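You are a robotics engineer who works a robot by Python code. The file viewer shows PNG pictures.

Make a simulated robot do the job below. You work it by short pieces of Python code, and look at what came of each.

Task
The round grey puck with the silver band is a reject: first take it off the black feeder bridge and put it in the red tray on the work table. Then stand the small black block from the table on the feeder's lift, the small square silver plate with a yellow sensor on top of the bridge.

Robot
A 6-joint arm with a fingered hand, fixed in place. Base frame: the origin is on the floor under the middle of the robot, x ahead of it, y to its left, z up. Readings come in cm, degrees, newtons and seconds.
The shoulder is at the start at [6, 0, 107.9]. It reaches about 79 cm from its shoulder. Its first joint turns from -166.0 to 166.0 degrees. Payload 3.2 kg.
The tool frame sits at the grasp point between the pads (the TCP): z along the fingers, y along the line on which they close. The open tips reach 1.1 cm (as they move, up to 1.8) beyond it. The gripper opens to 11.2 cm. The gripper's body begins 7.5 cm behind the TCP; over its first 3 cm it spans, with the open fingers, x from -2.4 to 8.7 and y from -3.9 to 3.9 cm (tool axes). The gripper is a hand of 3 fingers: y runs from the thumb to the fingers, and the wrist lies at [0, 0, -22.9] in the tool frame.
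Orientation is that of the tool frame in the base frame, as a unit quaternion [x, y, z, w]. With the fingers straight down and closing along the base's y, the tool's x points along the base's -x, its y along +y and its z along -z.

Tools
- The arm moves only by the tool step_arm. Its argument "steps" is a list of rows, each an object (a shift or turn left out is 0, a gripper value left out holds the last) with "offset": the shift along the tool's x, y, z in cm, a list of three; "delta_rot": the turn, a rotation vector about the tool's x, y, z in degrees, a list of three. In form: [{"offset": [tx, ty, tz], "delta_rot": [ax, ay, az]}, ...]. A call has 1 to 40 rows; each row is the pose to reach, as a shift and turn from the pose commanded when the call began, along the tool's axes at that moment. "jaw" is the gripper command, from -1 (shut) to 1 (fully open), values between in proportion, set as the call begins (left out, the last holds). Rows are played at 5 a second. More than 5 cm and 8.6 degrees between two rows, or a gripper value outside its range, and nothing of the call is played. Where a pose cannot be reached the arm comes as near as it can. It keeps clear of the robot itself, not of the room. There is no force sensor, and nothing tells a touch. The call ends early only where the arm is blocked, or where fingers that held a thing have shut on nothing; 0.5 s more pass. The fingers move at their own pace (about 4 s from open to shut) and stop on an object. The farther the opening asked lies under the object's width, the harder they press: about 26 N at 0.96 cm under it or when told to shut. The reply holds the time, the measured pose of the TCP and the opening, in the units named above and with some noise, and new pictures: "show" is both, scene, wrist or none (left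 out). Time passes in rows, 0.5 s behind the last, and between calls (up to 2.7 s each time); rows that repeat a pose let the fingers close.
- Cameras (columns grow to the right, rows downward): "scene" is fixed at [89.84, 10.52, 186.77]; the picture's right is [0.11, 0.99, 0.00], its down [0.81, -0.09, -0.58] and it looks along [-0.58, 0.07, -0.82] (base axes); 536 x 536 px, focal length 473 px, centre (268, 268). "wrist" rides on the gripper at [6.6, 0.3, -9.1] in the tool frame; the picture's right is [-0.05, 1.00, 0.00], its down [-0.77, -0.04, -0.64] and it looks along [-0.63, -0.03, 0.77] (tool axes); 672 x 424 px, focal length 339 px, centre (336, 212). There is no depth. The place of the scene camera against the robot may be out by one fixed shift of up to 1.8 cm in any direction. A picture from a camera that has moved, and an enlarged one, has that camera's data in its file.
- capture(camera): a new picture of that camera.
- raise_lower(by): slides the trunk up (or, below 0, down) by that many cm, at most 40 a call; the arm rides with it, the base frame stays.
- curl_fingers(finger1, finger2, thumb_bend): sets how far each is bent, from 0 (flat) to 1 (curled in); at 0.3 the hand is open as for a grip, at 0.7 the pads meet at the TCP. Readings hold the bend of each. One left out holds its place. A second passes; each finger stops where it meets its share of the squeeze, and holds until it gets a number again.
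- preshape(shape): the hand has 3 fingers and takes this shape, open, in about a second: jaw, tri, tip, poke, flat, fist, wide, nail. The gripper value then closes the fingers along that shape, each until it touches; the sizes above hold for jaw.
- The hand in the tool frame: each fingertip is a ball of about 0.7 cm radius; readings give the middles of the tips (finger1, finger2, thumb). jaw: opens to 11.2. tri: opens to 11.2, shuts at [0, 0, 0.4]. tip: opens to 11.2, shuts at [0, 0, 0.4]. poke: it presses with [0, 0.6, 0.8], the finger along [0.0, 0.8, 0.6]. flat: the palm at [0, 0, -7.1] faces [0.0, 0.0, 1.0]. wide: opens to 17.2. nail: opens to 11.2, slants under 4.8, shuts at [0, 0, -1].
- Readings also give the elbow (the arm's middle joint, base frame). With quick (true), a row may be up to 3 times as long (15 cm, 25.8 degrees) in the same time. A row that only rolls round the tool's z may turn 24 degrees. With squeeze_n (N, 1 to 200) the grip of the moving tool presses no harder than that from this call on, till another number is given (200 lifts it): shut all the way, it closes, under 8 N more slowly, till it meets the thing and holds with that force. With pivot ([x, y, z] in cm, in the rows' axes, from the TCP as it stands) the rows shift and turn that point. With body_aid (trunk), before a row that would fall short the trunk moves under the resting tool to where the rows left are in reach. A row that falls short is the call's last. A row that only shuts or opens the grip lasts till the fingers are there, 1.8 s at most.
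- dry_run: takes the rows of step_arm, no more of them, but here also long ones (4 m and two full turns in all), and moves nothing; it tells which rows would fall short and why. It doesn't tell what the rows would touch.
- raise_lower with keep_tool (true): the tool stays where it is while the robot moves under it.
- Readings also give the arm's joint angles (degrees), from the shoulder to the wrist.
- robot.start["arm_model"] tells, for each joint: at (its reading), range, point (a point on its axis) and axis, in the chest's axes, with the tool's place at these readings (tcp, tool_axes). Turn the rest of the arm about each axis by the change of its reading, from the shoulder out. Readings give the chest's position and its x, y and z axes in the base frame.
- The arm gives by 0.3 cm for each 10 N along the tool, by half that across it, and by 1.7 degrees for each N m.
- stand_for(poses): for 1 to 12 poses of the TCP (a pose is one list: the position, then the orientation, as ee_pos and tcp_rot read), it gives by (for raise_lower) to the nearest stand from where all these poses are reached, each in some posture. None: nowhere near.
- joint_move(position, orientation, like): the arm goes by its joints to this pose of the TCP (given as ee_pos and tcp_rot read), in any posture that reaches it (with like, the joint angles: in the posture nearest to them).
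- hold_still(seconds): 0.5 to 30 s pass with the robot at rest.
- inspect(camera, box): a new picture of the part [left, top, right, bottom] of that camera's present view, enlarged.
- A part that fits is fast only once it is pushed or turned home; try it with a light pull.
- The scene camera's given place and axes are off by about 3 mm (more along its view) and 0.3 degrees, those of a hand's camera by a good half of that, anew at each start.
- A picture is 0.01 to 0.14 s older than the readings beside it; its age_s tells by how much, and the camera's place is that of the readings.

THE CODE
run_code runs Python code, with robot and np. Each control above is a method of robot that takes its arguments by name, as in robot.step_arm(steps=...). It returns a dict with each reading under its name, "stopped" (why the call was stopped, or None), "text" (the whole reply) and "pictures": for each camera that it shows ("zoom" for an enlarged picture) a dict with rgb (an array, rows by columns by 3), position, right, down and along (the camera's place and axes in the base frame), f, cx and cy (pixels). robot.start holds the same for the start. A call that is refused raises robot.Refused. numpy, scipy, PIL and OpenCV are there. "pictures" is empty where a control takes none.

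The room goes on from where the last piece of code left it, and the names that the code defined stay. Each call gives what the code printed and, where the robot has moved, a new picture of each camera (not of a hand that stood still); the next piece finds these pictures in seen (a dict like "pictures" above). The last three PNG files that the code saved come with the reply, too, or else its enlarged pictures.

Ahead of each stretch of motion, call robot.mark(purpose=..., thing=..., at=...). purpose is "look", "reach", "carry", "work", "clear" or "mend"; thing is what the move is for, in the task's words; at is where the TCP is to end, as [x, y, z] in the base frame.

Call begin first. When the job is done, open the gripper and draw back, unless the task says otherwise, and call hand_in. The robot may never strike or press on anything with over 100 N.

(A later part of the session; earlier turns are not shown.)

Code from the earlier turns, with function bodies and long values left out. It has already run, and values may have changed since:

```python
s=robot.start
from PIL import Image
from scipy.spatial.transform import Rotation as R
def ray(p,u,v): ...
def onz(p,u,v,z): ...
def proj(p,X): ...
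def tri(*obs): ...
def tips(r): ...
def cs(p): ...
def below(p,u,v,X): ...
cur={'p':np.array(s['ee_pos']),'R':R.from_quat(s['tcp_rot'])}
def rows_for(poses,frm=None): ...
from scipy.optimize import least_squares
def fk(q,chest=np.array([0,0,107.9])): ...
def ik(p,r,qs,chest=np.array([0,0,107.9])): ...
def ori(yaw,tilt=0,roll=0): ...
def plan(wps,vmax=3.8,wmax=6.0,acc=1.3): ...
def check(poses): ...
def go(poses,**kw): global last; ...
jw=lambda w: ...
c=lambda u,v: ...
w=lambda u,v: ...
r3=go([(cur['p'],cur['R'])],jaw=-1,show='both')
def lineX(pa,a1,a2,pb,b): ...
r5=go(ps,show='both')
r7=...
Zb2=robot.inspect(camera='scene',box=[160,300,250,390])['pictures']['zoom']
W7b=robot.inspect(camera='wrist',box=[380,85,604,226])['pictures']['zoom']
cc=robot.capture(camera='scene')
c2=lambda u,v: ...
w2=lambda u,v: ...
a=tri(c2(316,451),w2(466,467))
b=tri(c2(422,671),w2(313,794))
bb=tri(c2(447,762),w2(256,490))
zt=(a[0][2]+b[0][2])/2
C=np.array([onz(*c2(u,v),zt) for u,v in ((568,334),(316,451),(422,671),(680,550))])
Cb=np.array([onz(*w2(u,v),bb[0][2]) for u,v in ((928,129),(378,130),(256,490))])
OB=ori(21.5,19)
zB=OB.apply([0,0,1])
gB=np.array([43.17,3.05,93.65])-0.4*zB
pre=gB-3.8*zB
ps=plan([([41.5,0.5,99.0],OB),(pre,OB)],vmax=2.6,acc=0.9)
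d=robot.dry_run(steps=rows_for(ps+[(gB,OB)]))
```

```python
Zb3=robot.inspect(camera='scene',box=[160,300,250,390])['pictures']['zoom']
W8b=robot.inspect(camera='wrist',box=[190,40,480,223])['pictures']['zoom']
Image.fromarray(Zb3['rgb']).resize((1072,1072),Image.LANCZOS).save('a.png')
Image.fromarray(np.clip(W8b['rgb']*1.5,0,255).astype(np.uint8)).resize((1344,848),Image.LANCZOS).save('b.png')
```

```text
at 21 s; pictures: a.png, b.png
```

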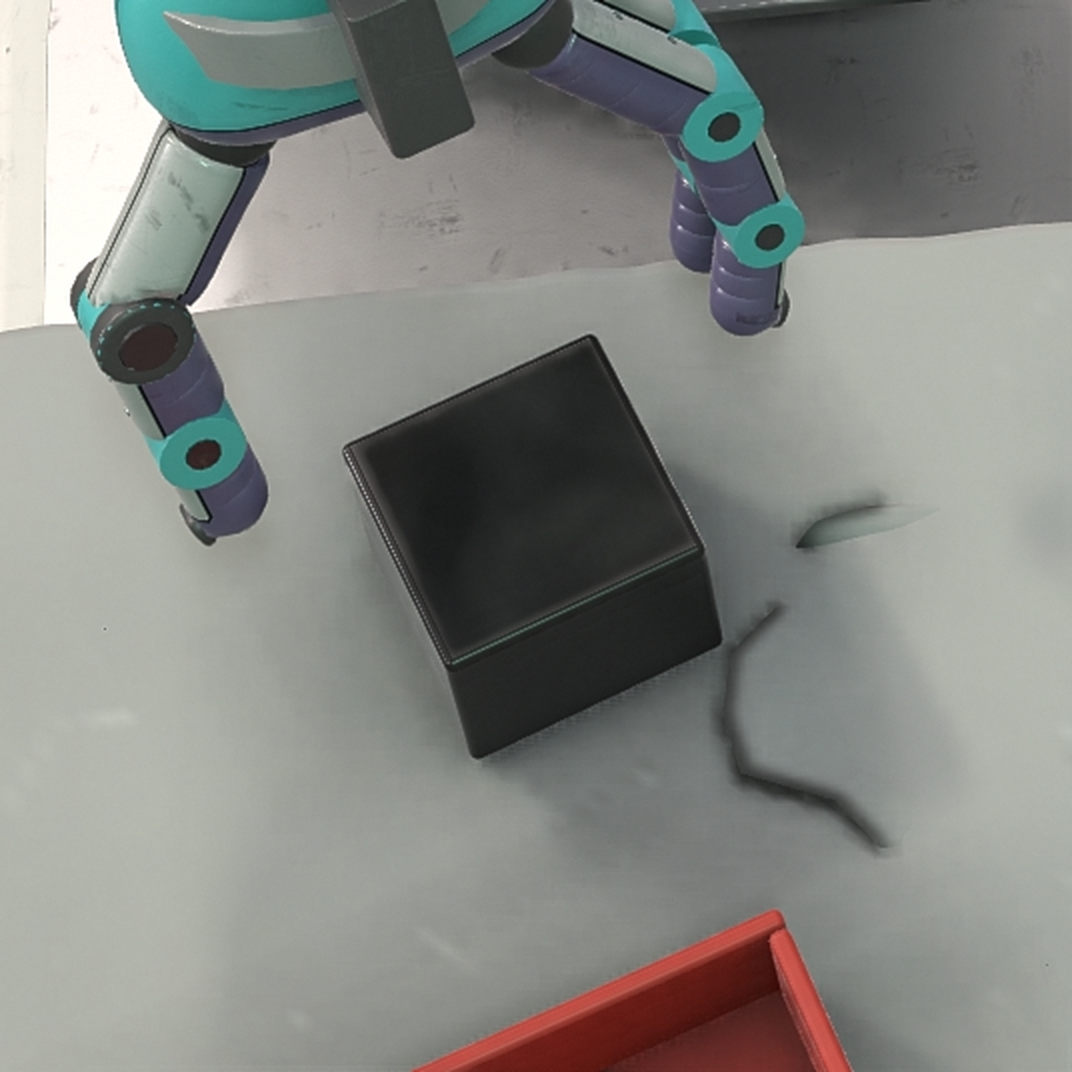

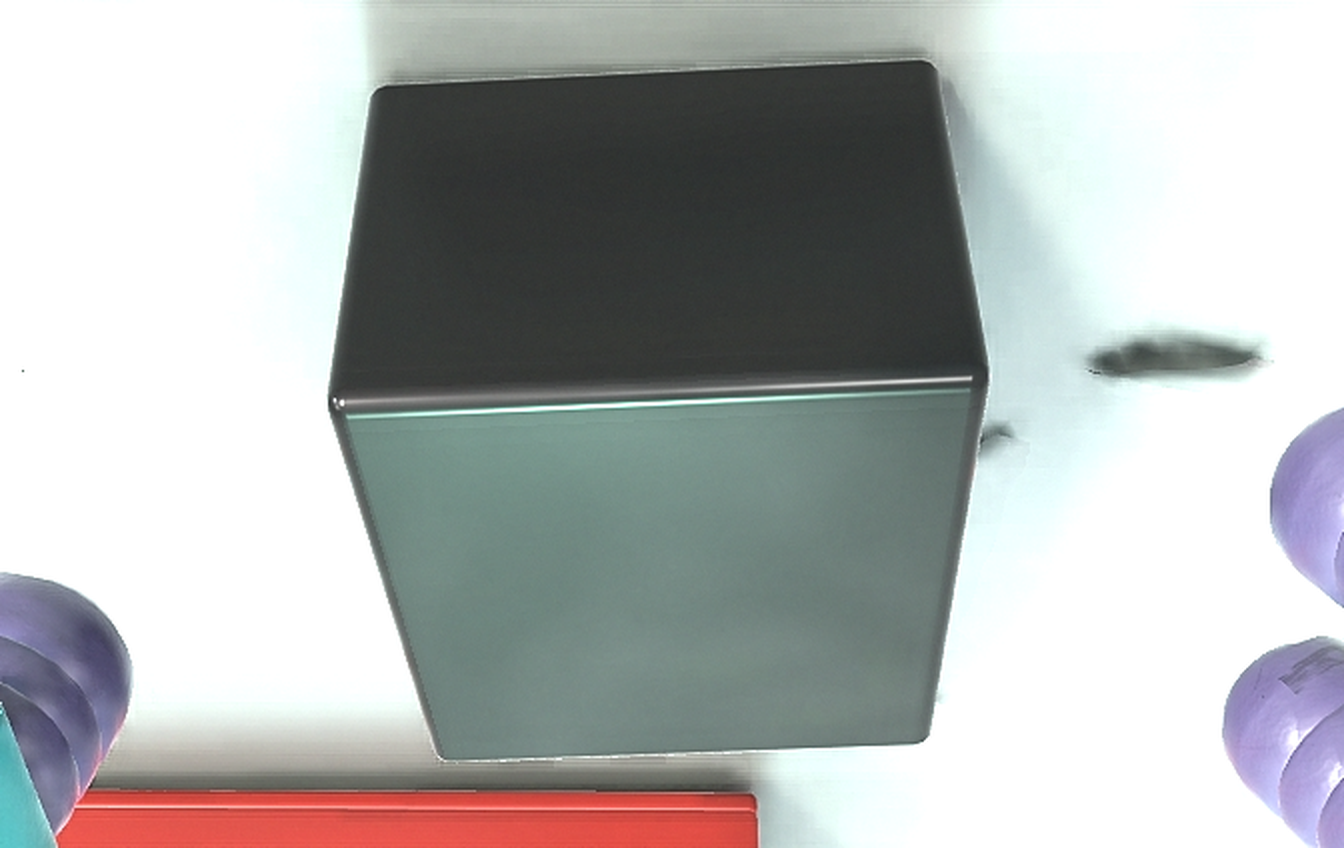

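```python
c3=lambda u,v:(cs(Zb3),u/2,v/2);w3=lambda u,v:(W8b,u/2,v/2)
T=[tri(c3(593,332),w3(989,374)),tri(c3(342,449),w3(328,402)),tri(c3(449,669),w3(439,762)),tri(c3(706,548),w3(930,742))]
print(T);C=np.array([t[0] for t in T]);cen=C.mean(0);print(cen)
print([ (np.linalg.norm(C[i]-C[i-1]).round(2),np.degrees(np.arctan2(*(C[i]-C[i-1])[[1,0]])).round(1)%90) for i in range(4)])
print(below(*w3(936,59),C[0]),below(*w3(372,87),C[1]))
if max(t[1][0] for t in T)<0.2:
    gB=np.array([cen[0],cen[1],93.7])-0.4*zB
    ps=plan([(gB,OB)],vmax=1.6,acc=0.7)
    robot.mark(purpose='reach',thing='small black block',at=[round(float(x),2) for x in gB])
    r9=go(ps,show='both')
    Zb4=robot.inspect(camera='scene',box=[160,300,250,390])['pictures']['zoom']
```

```text
[(array([40.19,  4.47, 94.97]), [0.1, 0.1]), (array([42.01, -0.16, 94.98]), [0.15, 0.15]), (array([46.57,  1.65, 95.07]), [0.15, 0.15]), (array([44.76,  6.28, 95.03]), [0.11, 0.11])]
[43.3825  3.06   95.0125]
[(np.float64(4.92), np.float64(21.599999999999994)), (np.float64(4.97), np.float64(21.5)), (np.float64(4.91), np.float64(21.6)), (np.float64(4.97), np.float64(21.400000000000006))]
[40.24699977  4.39001049 90.99233966] [42.01657839 -0.30499036 91.10497668]
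time_s: 22.0
ee_pos: [43.18, 3.07, 94.14]
tcp_rot: [-0.184, 0.969, 0.031, 0.159]
grip_width: 7.94
shape: jaw
bend: [0.41, 0.41, 0.42]
fingertips: [[0.98, 4.72, 0.43], [-0.97, 4.67, 0.39], [-0.01, -4.88, 0.25]]
joint angles: [-0.4, 18.1, 0.0, 126.4, 15.5, 22.1, -135.7]
elbow: [18.54, 0.14, 135.3]
joints allow a turn about the tool's z of: [310.0, -40.0]
trunk travel left (down, up): [-56.2, 2.8]
chest position: [-0.03, -0.04, 107.88]
chest axes: [[1.0, 0.0, -0.0001], [0.0, 1.0, -0.0001], [0.0001, 0.0001, 1.0]]
at 22 s; pictures: scene, wrist, 050_zoom.png
```

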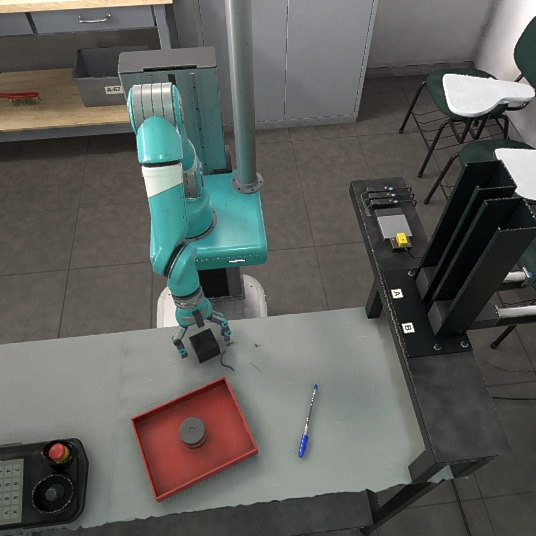

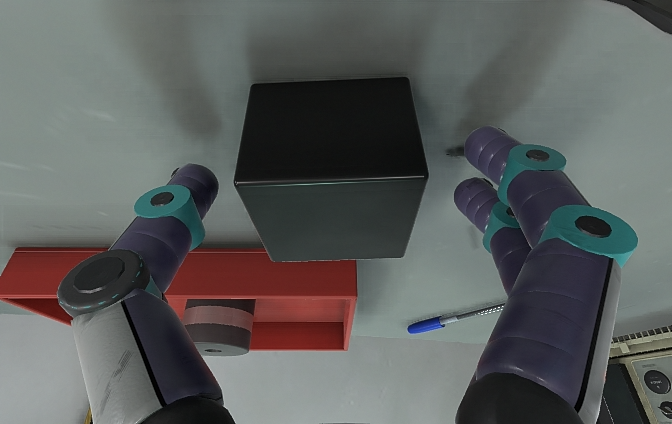

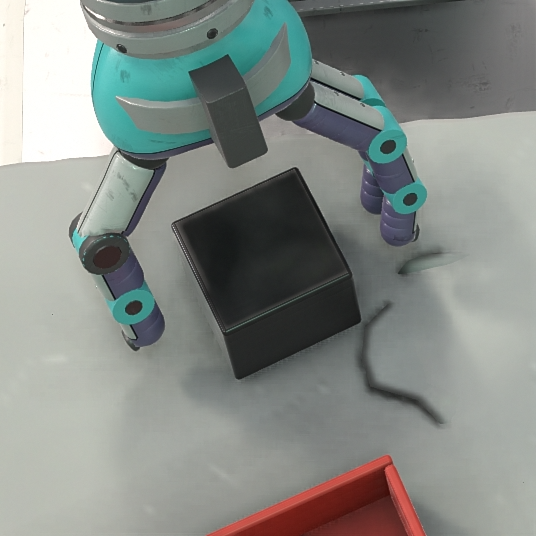

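```python
robot.mark(purpose='reach',thing='small black block',at=[round(float(x),2) for x in gB])
r10=go([(cur['p'],cur['R'])],jaw=-1,show='both')
Zb5=robot.inspect(camera='scene',box=[160,300,250,390])['pictures']['zoom']
print(tips(r10))
```

```text
time_s: 24.1
ee_pos: [43.17, 3.05, 94.15]
tcp_rot: [-0.184, 0.969, 0.031, 0.159]
grip_width: 4.41
shape: jaw
bend: [0.56, 0.56, 0.52]
fingertips: [[1.0, 2.73, 0.42], [-1.01, 2.68, 0.48], [0.0, -3.1, 0.27]]
joint angles: [-0.4, 18.0, 0.0, 126.4, 15.6, 22.1, -135.7]
elbow: [18.54, 0.14, 135.3]
joints allow a turn about the tool's z of: [310.0, -40.0]
trunk travel left (down, up): [-56.2, 2.8]
chest position: [-0.04, -0.04, 107.88]
chest axes: [[1.0, 0.0, 0.0], [0.0, 1.0, -0.0001], [0.0, 0.0001, 1.0]]
[array([41.4117803 ,  5.29251426, 93.43649227]), array([43.21998621,  5.95071311, 94.02246637]), array([44.38725862,  0.19811818, 93.88932485])]
at 24 s; pictures: scene, wrist, 053_zoom.png
```

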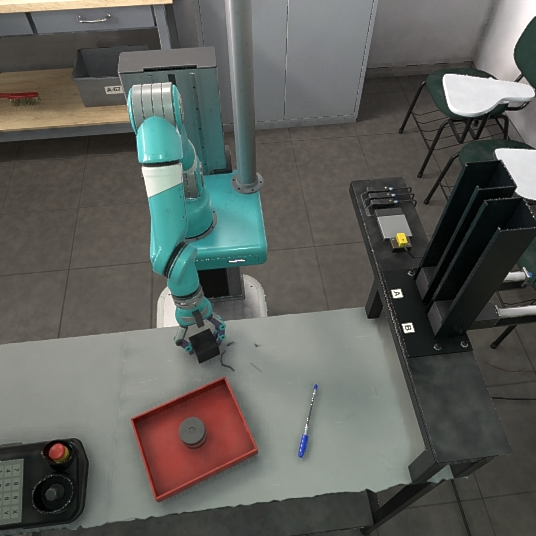

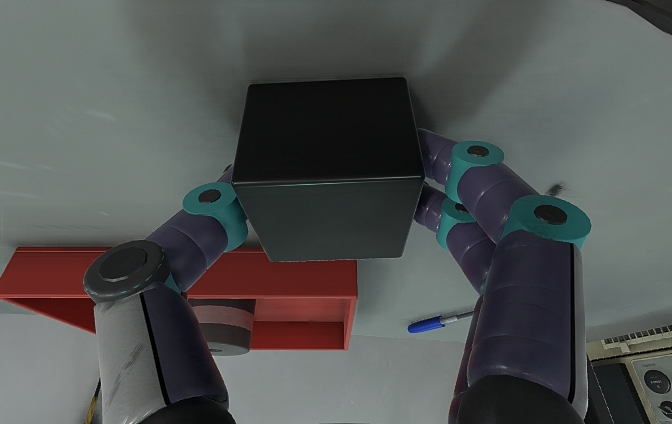

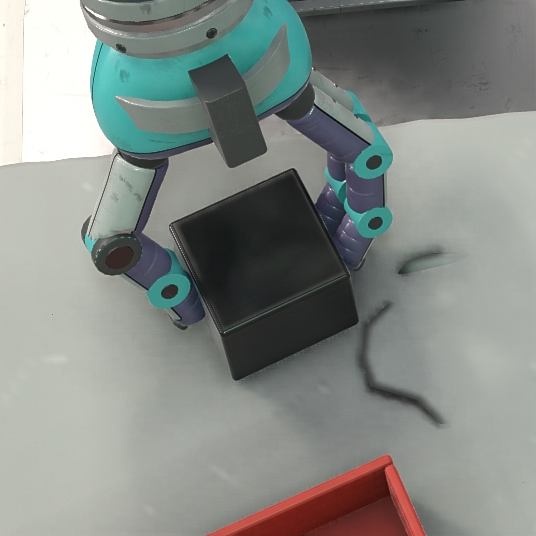

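```python
W10=r10['pictures']['wrist']
def fitblock(W,px,x0):
    def pts(x):
        a,h=x[6],x[7]
        L=np.array([[-a,-a,0],[-a,a,0],[-a,-a,h],[-a,a,h],[a,-a,h],[a,a,h]])
        return x[:3]+R.from_euler('xyz',x[3:6],degrees=True).apply(L)
    o=least_squares(lambda x:np.r_[np.ravel([proj(W,p) for p in pts(x)])-np.ravel(px),(x[6]-2.48)*300],x0);return o.x.round(2),np.abs(o.fun).max().round(1)
print(fitblock(W10,[(248,84),(406,76),(231,183),(425,177),(269,262),(402,258)],[43.3,3,91.2,0,0,21.5,2.5,4]))
OP=ori(0,19)
ps=plan([([42.9,3.5,98.5],OB),([36,18,110.5],ori(11,19)),([29,33,114.8],ori(2,19)),([27.1,43.5,114.4],OP),([27.1,45.95,113.3],OP)],vmax=3.5,acc=0.8)
check(ps)
d=robot.dry_run(steps=rows_for(ps+[([27.1,45.95,111.4],OP)]));print(d['text'])
if 'would fall short' not in d['text']:
    robot.mark(purpose='carry',thing='small black block',at=[27.1,45.95,113.3])
    r11=go(ps,show='both')
    Zp3=robot.inspect(camera='scene',box=[355,175,445,265])['pictures']['zoom']
    W11z=robot.inspect(camera='wrist',box=[126,10,546,275])['pictures']['zoom']
    Image.fromarray(Zp3['rgb']).resize((1072,1072),Image.LANCZOS).save('a.png')
    Image.fromarray(np.clip(W11z['rgb']*1.4,0,255).astype(np.uint8)).resize((1344,848),Image.LANCZOS).save('b.png')
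```

```text
(array([ 4.329e+01,  2.770e+00,  9.125e+01,  1.000e-02, -2.200e-01,
        2.117e+01,  2.480e+00,  3.940e+00]), np.float64(0.9))
[43.2  3.  94.5] [  -1.   17.    0.  126.   14.   23. -135.] 0.0
[43.2  3.1 95.7] [  -1.   15.    0.  125.   11.   26. -133.] 0.0
[43.   3.3 97.7] [  -1.   13.    0.  124.    7.   30. -130.] 0.0
[ 42.5   4.1 100.2] [  -3.    9.    0.  123.    2.   36. -125.] 0.0
[ 41.6   6.  102.8] [  -7.    4.    0.  122.   -4.   41. -116.] 0.0
[ 40.5   8.3 104.9] [ -13.    1.    0.  120.  -10.   46. -108.] 0.0
[ 39.3  10.8 106.7] [-19.  -1.   0. 119. -15.  50. -99.] 0.0
[ 38.1  13.4 108.3] [-25.  -2.   0. 116. -20.  55. -90.] 0.0
[ 36.9  16.2 109.7] [-32.  -2.   0. 114. -24.  60. -82.] 0.0
[ 35.5  18.9 110.9] [-38.  -2.   0. 110. -28.  65. -75.] 0.0
[ 34.1  21.7 112.1] [-45.  -0.   0. 106. -32.  70. -68.] 0.0
[ 32.6  24.4 113.1] [-51.   2.   0. 102. -36.  75. -62.] 0.0
[ 31.2  27.3 114. ] [-56.   4.   0.  96. -39.  80. -57.] 0.0
[ 29.9  30.3 114.6] [-61.   9.   0.  90. -42.  86. -53.] 0.0
[ 28.9  33.4 114.8] [-65.  14.   0.  82. -44.  90. -50.] 0.0
[ 28.1  36.6 114.8] [-68.  19.   0.  74. -46.  95. -49.] 0.0
[ 27.4  39.9 114.6] [-71.  26.   0.  64. -49. 100. -50.] 0.0
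[ 27.1  42.6 114.5] [-72.  33.   0.  53. -52. 107. -52.] 0.0
[ 27.1  44.5 114.1] [-73.  39.   0.  44. -55. 112. -55.] 0.0
[ 27.1  45.6 113.5] [-73.  42.   0.  38. -56. 115. -57.] 0.0
[ 27.1  46.  113.3] [-73.  44.   0.  36. -57. 116. -57.] 0.0
every row is in reach
fingertips at the last pose, as now bent (base frame): [[26.3, 48.6, 110.5], [28.2, 48.6, 111.2], [27.2, 42.8, 111.0]]
time_s: 28.9
ee_pos: [27.19, 45.9, 113.11]
tcp_rot: [0.001, 0.986, -0.001, 0.164]
grip_width: 4.41
shape: jaw
bend: [0.56, 0.56, 0.52]
fingertips: [[1.0, 2.73, 0.42], [-1.01, 2.68, 0.48], [0.0, -3.1, 0.27]]
joint angles: [-73.4, 43.4, 0.0, 36.8, -56.4, 115.2, -57.1]
elbow: [12.66, 21.53, 127.02]
joints allow a turn about the tool's z of: [230.0, -110.0]
trunk travel left (down, up): [-56.2, 2.8]
chest position: [-0.04, -0.03, 107.88]
chest axes: [[1.0, 0.0, 0.0], [0.0, 1.0, -0.0002], [0.0, 0.0002, 1.0]]
at 29 s; pictures: scene, wrist, a.png, b.png
```

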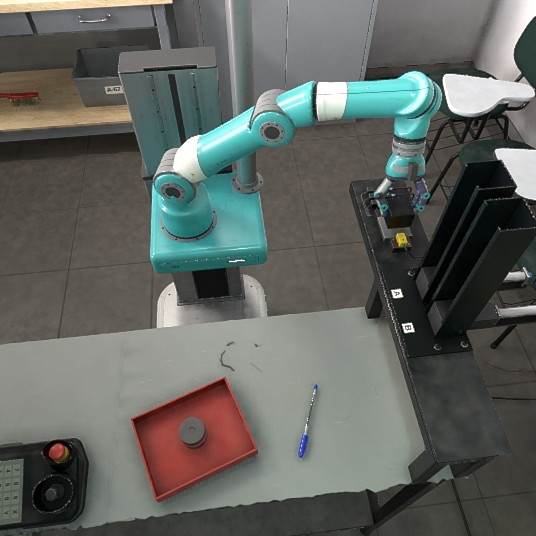

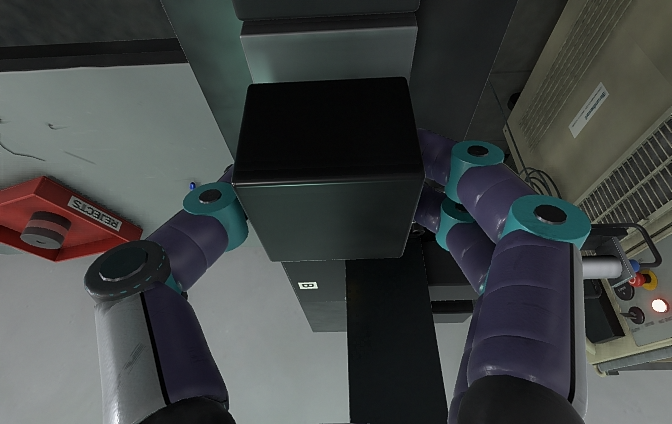

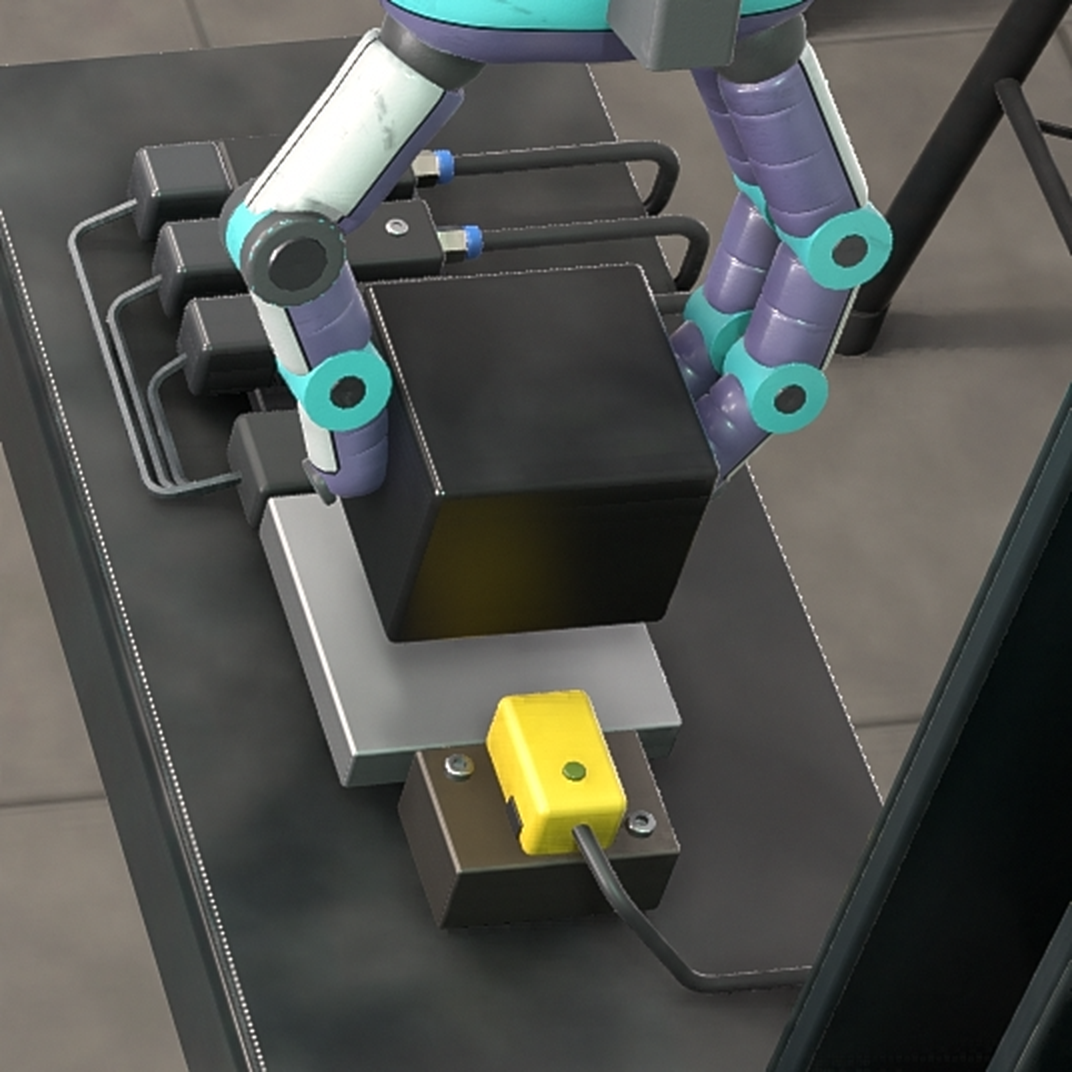

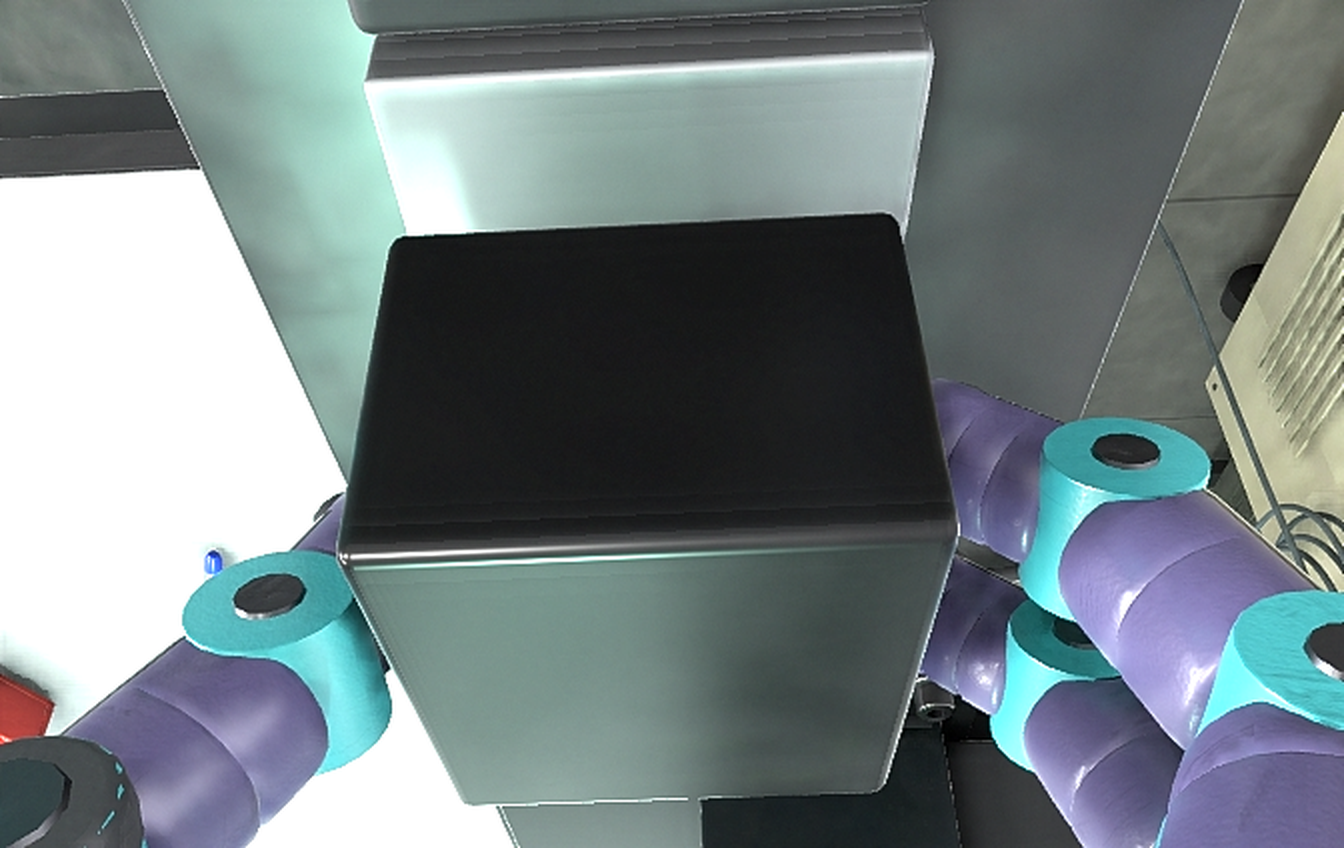

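```python
np.set_printoptions(suppress=True)
c4=lambda u,v:(cs(Zp3),u/2,v/2);w4=lambda u,v:(W11z,u/2,v/2)
T=[tri(c4(641,263),w4(961,528)),tri(c4(367,284),w4(336,555)),tri(c4(440,497),w4(465,808)),tri(c4(720,479),w4(886,793))]
C=np.array([t[0] for t in T]);print(T,C.mean(0))
p1=tri(c4(271,498),w4(365,81));print(p1)
zpl=p1[0][2];p2=onz(*w4(934,50),zpl);print(p2,onz(*w4(365,81),zpl))
print('bottoms',below(*w4(391,238),C[1]),below(*w4(897,212),C[0]),below(*c4(391,644),C[2]))
print('wrist only block',np.mean([onz(*w4(u,v),C[:,2].mean()) for u,v in ((961,528),(336,555),(465,808),(886,793))],0))
print('scene only block',np.mean([onz(*c4(u,v),C[:,2].mean()) for u,v in ((641,263),(367,284),(440,497),(720,479))],0),'plate',(onz(*c4(271,498),zpl)+onz(*c4(682,722),zpl))/2)
```

```text
[(array([ 24.8 ,  48.34, 114.38]), [0.07, 0.07]), (array([ 24.75,  43.45, 114.44]), [0.07, 0.07]), (array([ 29.73,  43.42, 114.46]), [0.05, 0.05]), (array([ 29.82,  48.32, 114.38]), [0.0, 0.0])] [ 27.275   45.8825 114.415 ]
(array([ 24.4 ,  42.98, 108.54]), [0.07, 0.07])
[ 24.3538124   48.82186671 108.54      ] [ 24.3752057   42.91655904 108.54      ]
bottoms [ 24.71061022  43.3576117  110.6451748 ] [ 24.82095656  48.26903443 110.46359413] [ 29.74004469  43.43901613 110.62365197]
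wrist only block [ 27.24888153  45.82131524 114.415     ]
scene only block [ 27.27723942  45.9321986  114.415     ] plate [ 27.42372635  46.00757182 108.54      ]
at 29 s; pictures: none, as the robot has not moved
```

```python
tg=[27.2,46.02,111.25]
ps=plan([(tg,OP)],vmax=0.8,acc=0.4)
robot.mark(purpose='carry',thing='small black block',at=tg)
r12=go(ps,show='both')
Zp4=robot.inspect(camera='scene',box=[355,175,445,265])['pictures']['zoom']
W12z=robot.inspect(camera='wrist',box=[126,10,546,275])['pictures']['zoom']
Image.fromarray(Zp4['rgb']).resize((1072,1072),Image.LANCZOS).save('a.png')
Image.fromarray(np.clip(W12z['rgb']*1.4,0,255).astype(np.uint8)).resize((1344,848),Image.LANCZOS).save('b.png')
```

```text
time_s: 30.2
ee_pos: [27.24, 46.05, 111.14]
tcp_rot: [0.0, 0.986, 0.001, 0.166]
grip_width: 4.41
shape: jaw
bend: [0.56, 0.56, 0.52]
fingertips: [[1.0, 2.73, 0.42], [-1.01, 2.68, 0.48], [0.0, -3.1, 0.27]]
joint angles: [-73.3, 41.7, 0.0, 44.5, -52.2, 107.0, -51.1]
elbow: [12.01, 21.26, 127.72]
joints allow a turn about the tool's z of: [220.0, -120.0]
trunk travel left (down, up): [-56.2, 2.8]
chest position: [-0.05, -0.05, 107.89]
chest axes: [[1.0, 0.0, 0.0001], [0.0, 1.0, 0.0], [-0.0001, 0.0, 1.0]]
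at 30 s; pictures: scene, wrist, a.png, b.png
```

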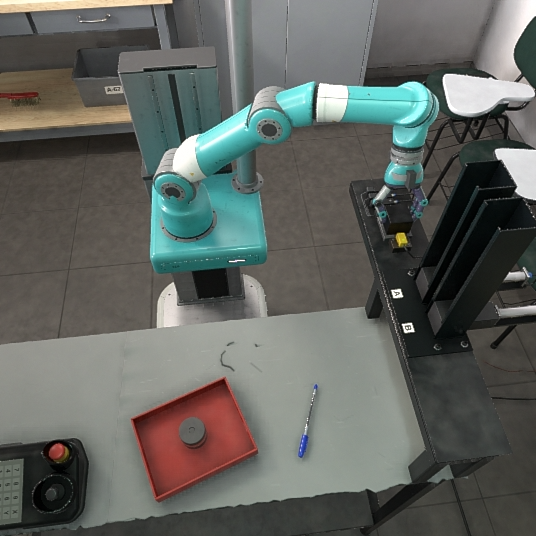

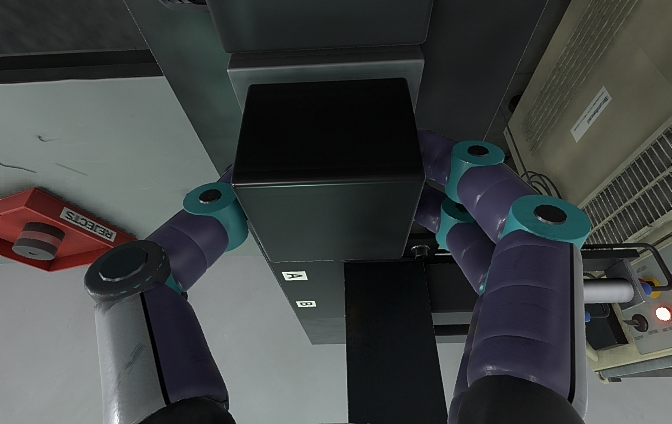

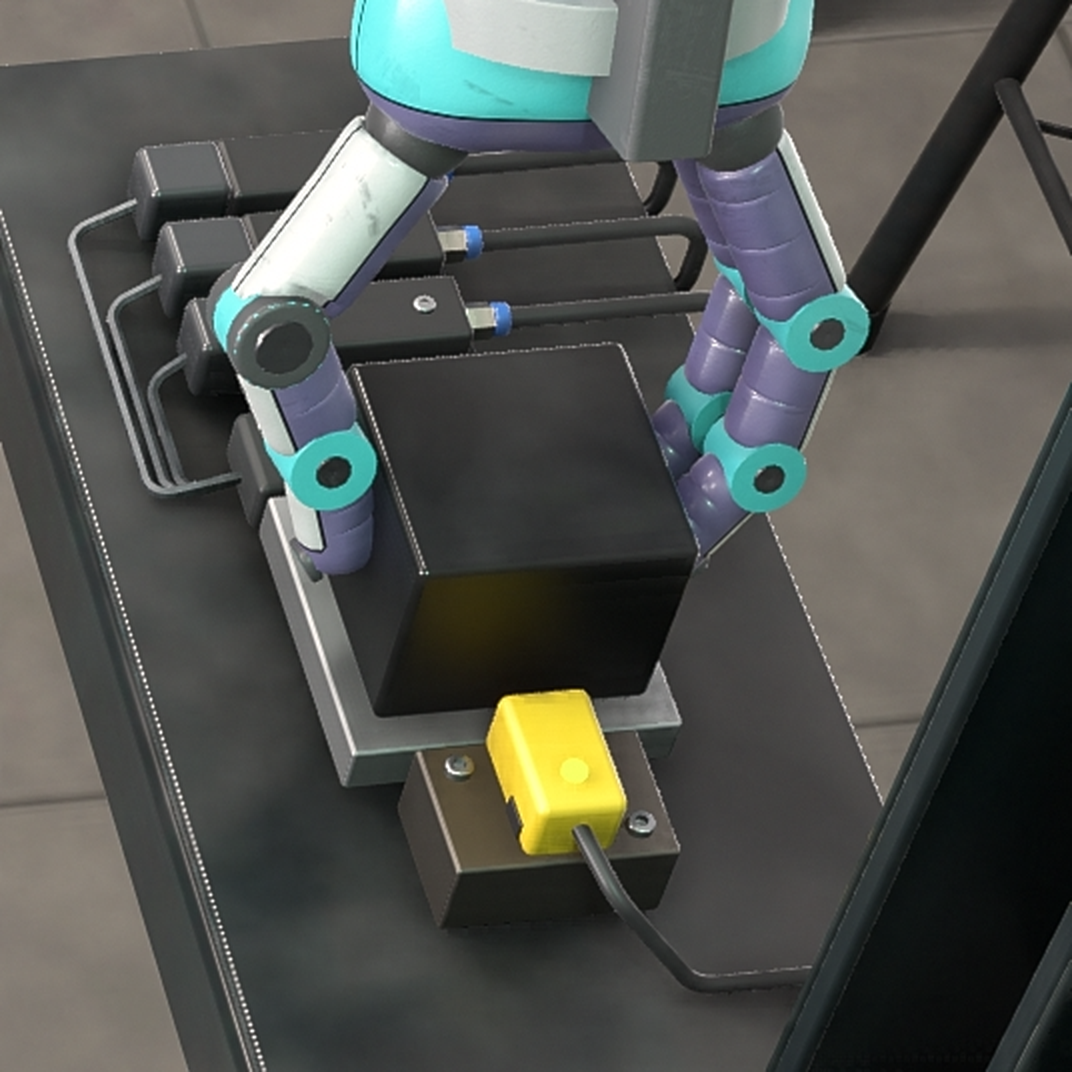

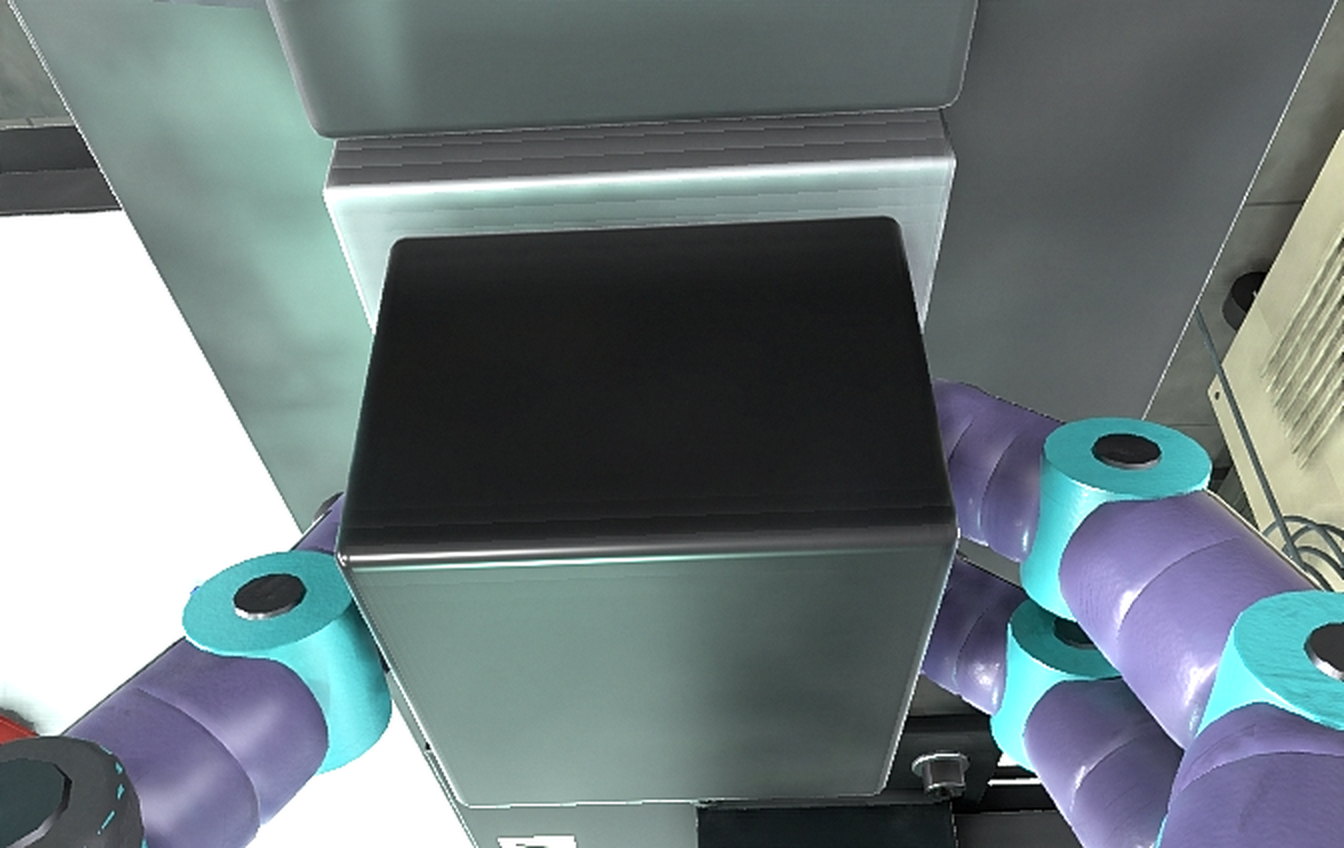

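```python
ps=plan([([25.4,46.0,115.2],ori(0,23)),([23.5,43.5,118.5],ori(0,25)),([23.5,32,122],ori(0,25))],vmax=2.8,acc=0.8)
check(ps)
d=robot.dry_run(steps=rows_for(ps));print(d['text'])
if 'would fall short' not in d['text']:
    robot.mark(purpose='clear',thing='small black block',at=[23.5,32,122])
    r13=go([(cur['p'],cur['R'])],jaw=jw(8.2))
    if r13['grip_width']>7:
        r14=go(ps,jaw=1,show='both')
        robot.inspect(camera='scene',box=[355,175,445,265])
        robot.inspect(camera='scene',box=[120,365,270,515])
```

```text
[ 27.   46.  111.7] [-74.  42.   0.  44. -53. 108. -52.] 0.0
[ 26.5  46.  112.8] [-75.  42.   0.  41. -56. 111. -53.] 0.0
[ 25.7  46.  114.7] [-77.  42.   0.  37. -61. 117. -55.] 0.0
[ 24.3  45.3 116.9] [-79.  40.   0.  37. -65. 121. -57.] 0.0
[ 23.5  43.3 118.6] [-80.  34.   0.  45. -65. 119. -55.] 0.0
[ 23.5  40.9 120. ] [-79.  27.   0.  52. -64. 117. -53.] 0.0
[ 23.5  38.4 121. ] [-78.  21.   0.  59. -62. 115. -52.] 0.0
[ 23.5  35.7 121.7] [-78.  16.   0.  67. -61. 112. -51.] 0.0
[ 23.5  33.7 121.9] [-77.  11.   0.  72. -60. 110. -50.] 0.0
[ 23.5  32.5 122. ] [-76.   9.   0.  75. -59. 109. -50.] 0.0
[ 23.5  32.  122. ] [-76.   8.   0.  77. -59. 109. -50.] 0.0
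every row is in reach
fingertips at the last pose, as now bent (base frame): [[22.8, 34.7, 121.1], [24.6, 34.7, 121.9], [23.6, 28.9, 121.6]]
time_s: 31.7
ee_pos: [27.3, 46.07, 111.17]
tcp_rot: [0.0, 0.986, -0.001, 0.165]
grip_width: 7.95
shape: jaw
bend: [0.41, 0.41, 0.42]
fingertips: [[1.02, 4.83, 0.37], [-0.99, 4.82, 0.42], [0.02, -4.85, 0.33]]
joint angles: [-73.3, 41.8, 0.0, 44.5, -52.2, 107.0, -51.1]
elbow: [12.01, 21.26, 127.72]
joints allow a turn about the tool's z of: [220.0, -120.0]
trunk travel left (down, up): [-56.2, 2.8]
chest position: [-0.05, -0.03, 107.88]
chest axes: [[1.0, 0.0, 0.0], [0.0, 1.0, -0.0002], [0.0, 0.0002, 1.0]]
time_s: 34.4
ee_pos: [23.41, 31.87, 121.89]
tcp_rot: [0.001, 0.977, -0.001, 0.215]
grip_width: 11.12
shape: jaw
bend: [0.3, 0.3, 0.31]
fingertips: [[1.04, 6.31, 0.47], [-1.02, 6.19, 0.46], [0.04, -6.31, 0.35]]
joint angles: [-76.2, 7.6, 0.0, 76.9, -59.0, 108.6, -49.6]
elbow: [7.59, 7.18, 136.82]
joints allow a turn about the tool's z of: [220.0, -120.0]
trunk travel left (down, up): [-56.2, 2.8]
chest position: [-0.04, -0.04, 107.88]
chest axes: [[1.0, 0.0, 0.0], [0.0, 1.0, -0.0001], [0.0, 0.0001, 1.0]]
at 34 s; pictures: scene, wrist, 067_zoom.png, 068_zoom.png
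```

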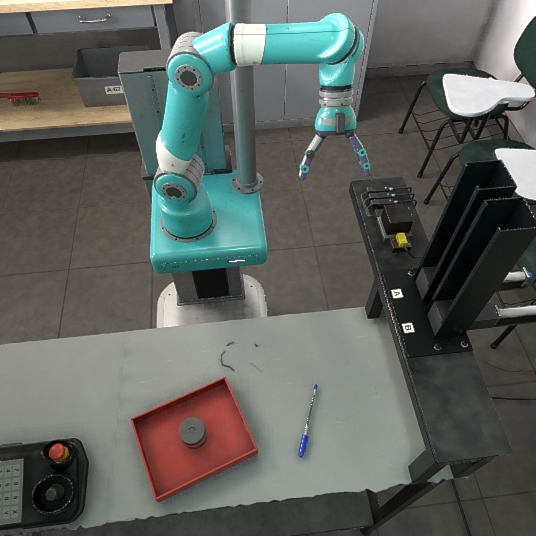

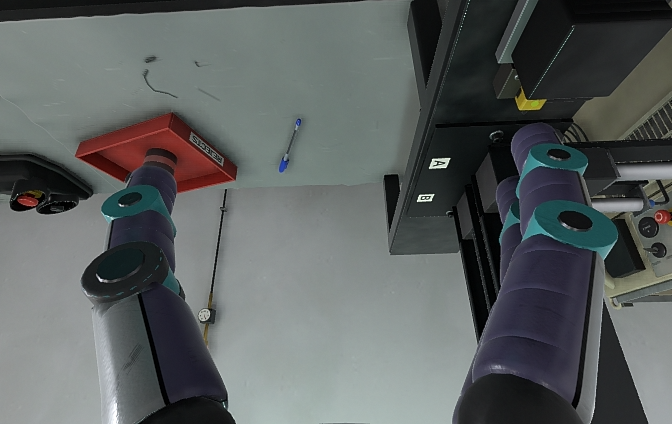

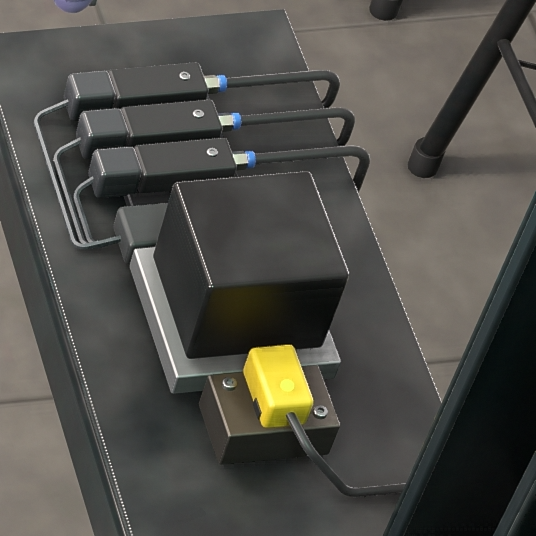

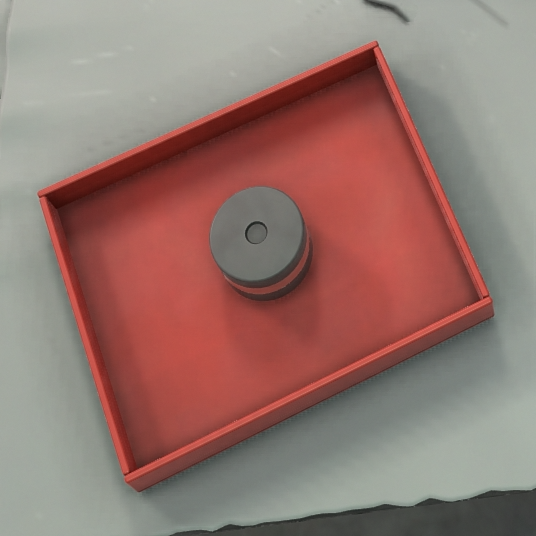

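Request:
hand_in()

```text
Handed in.
```

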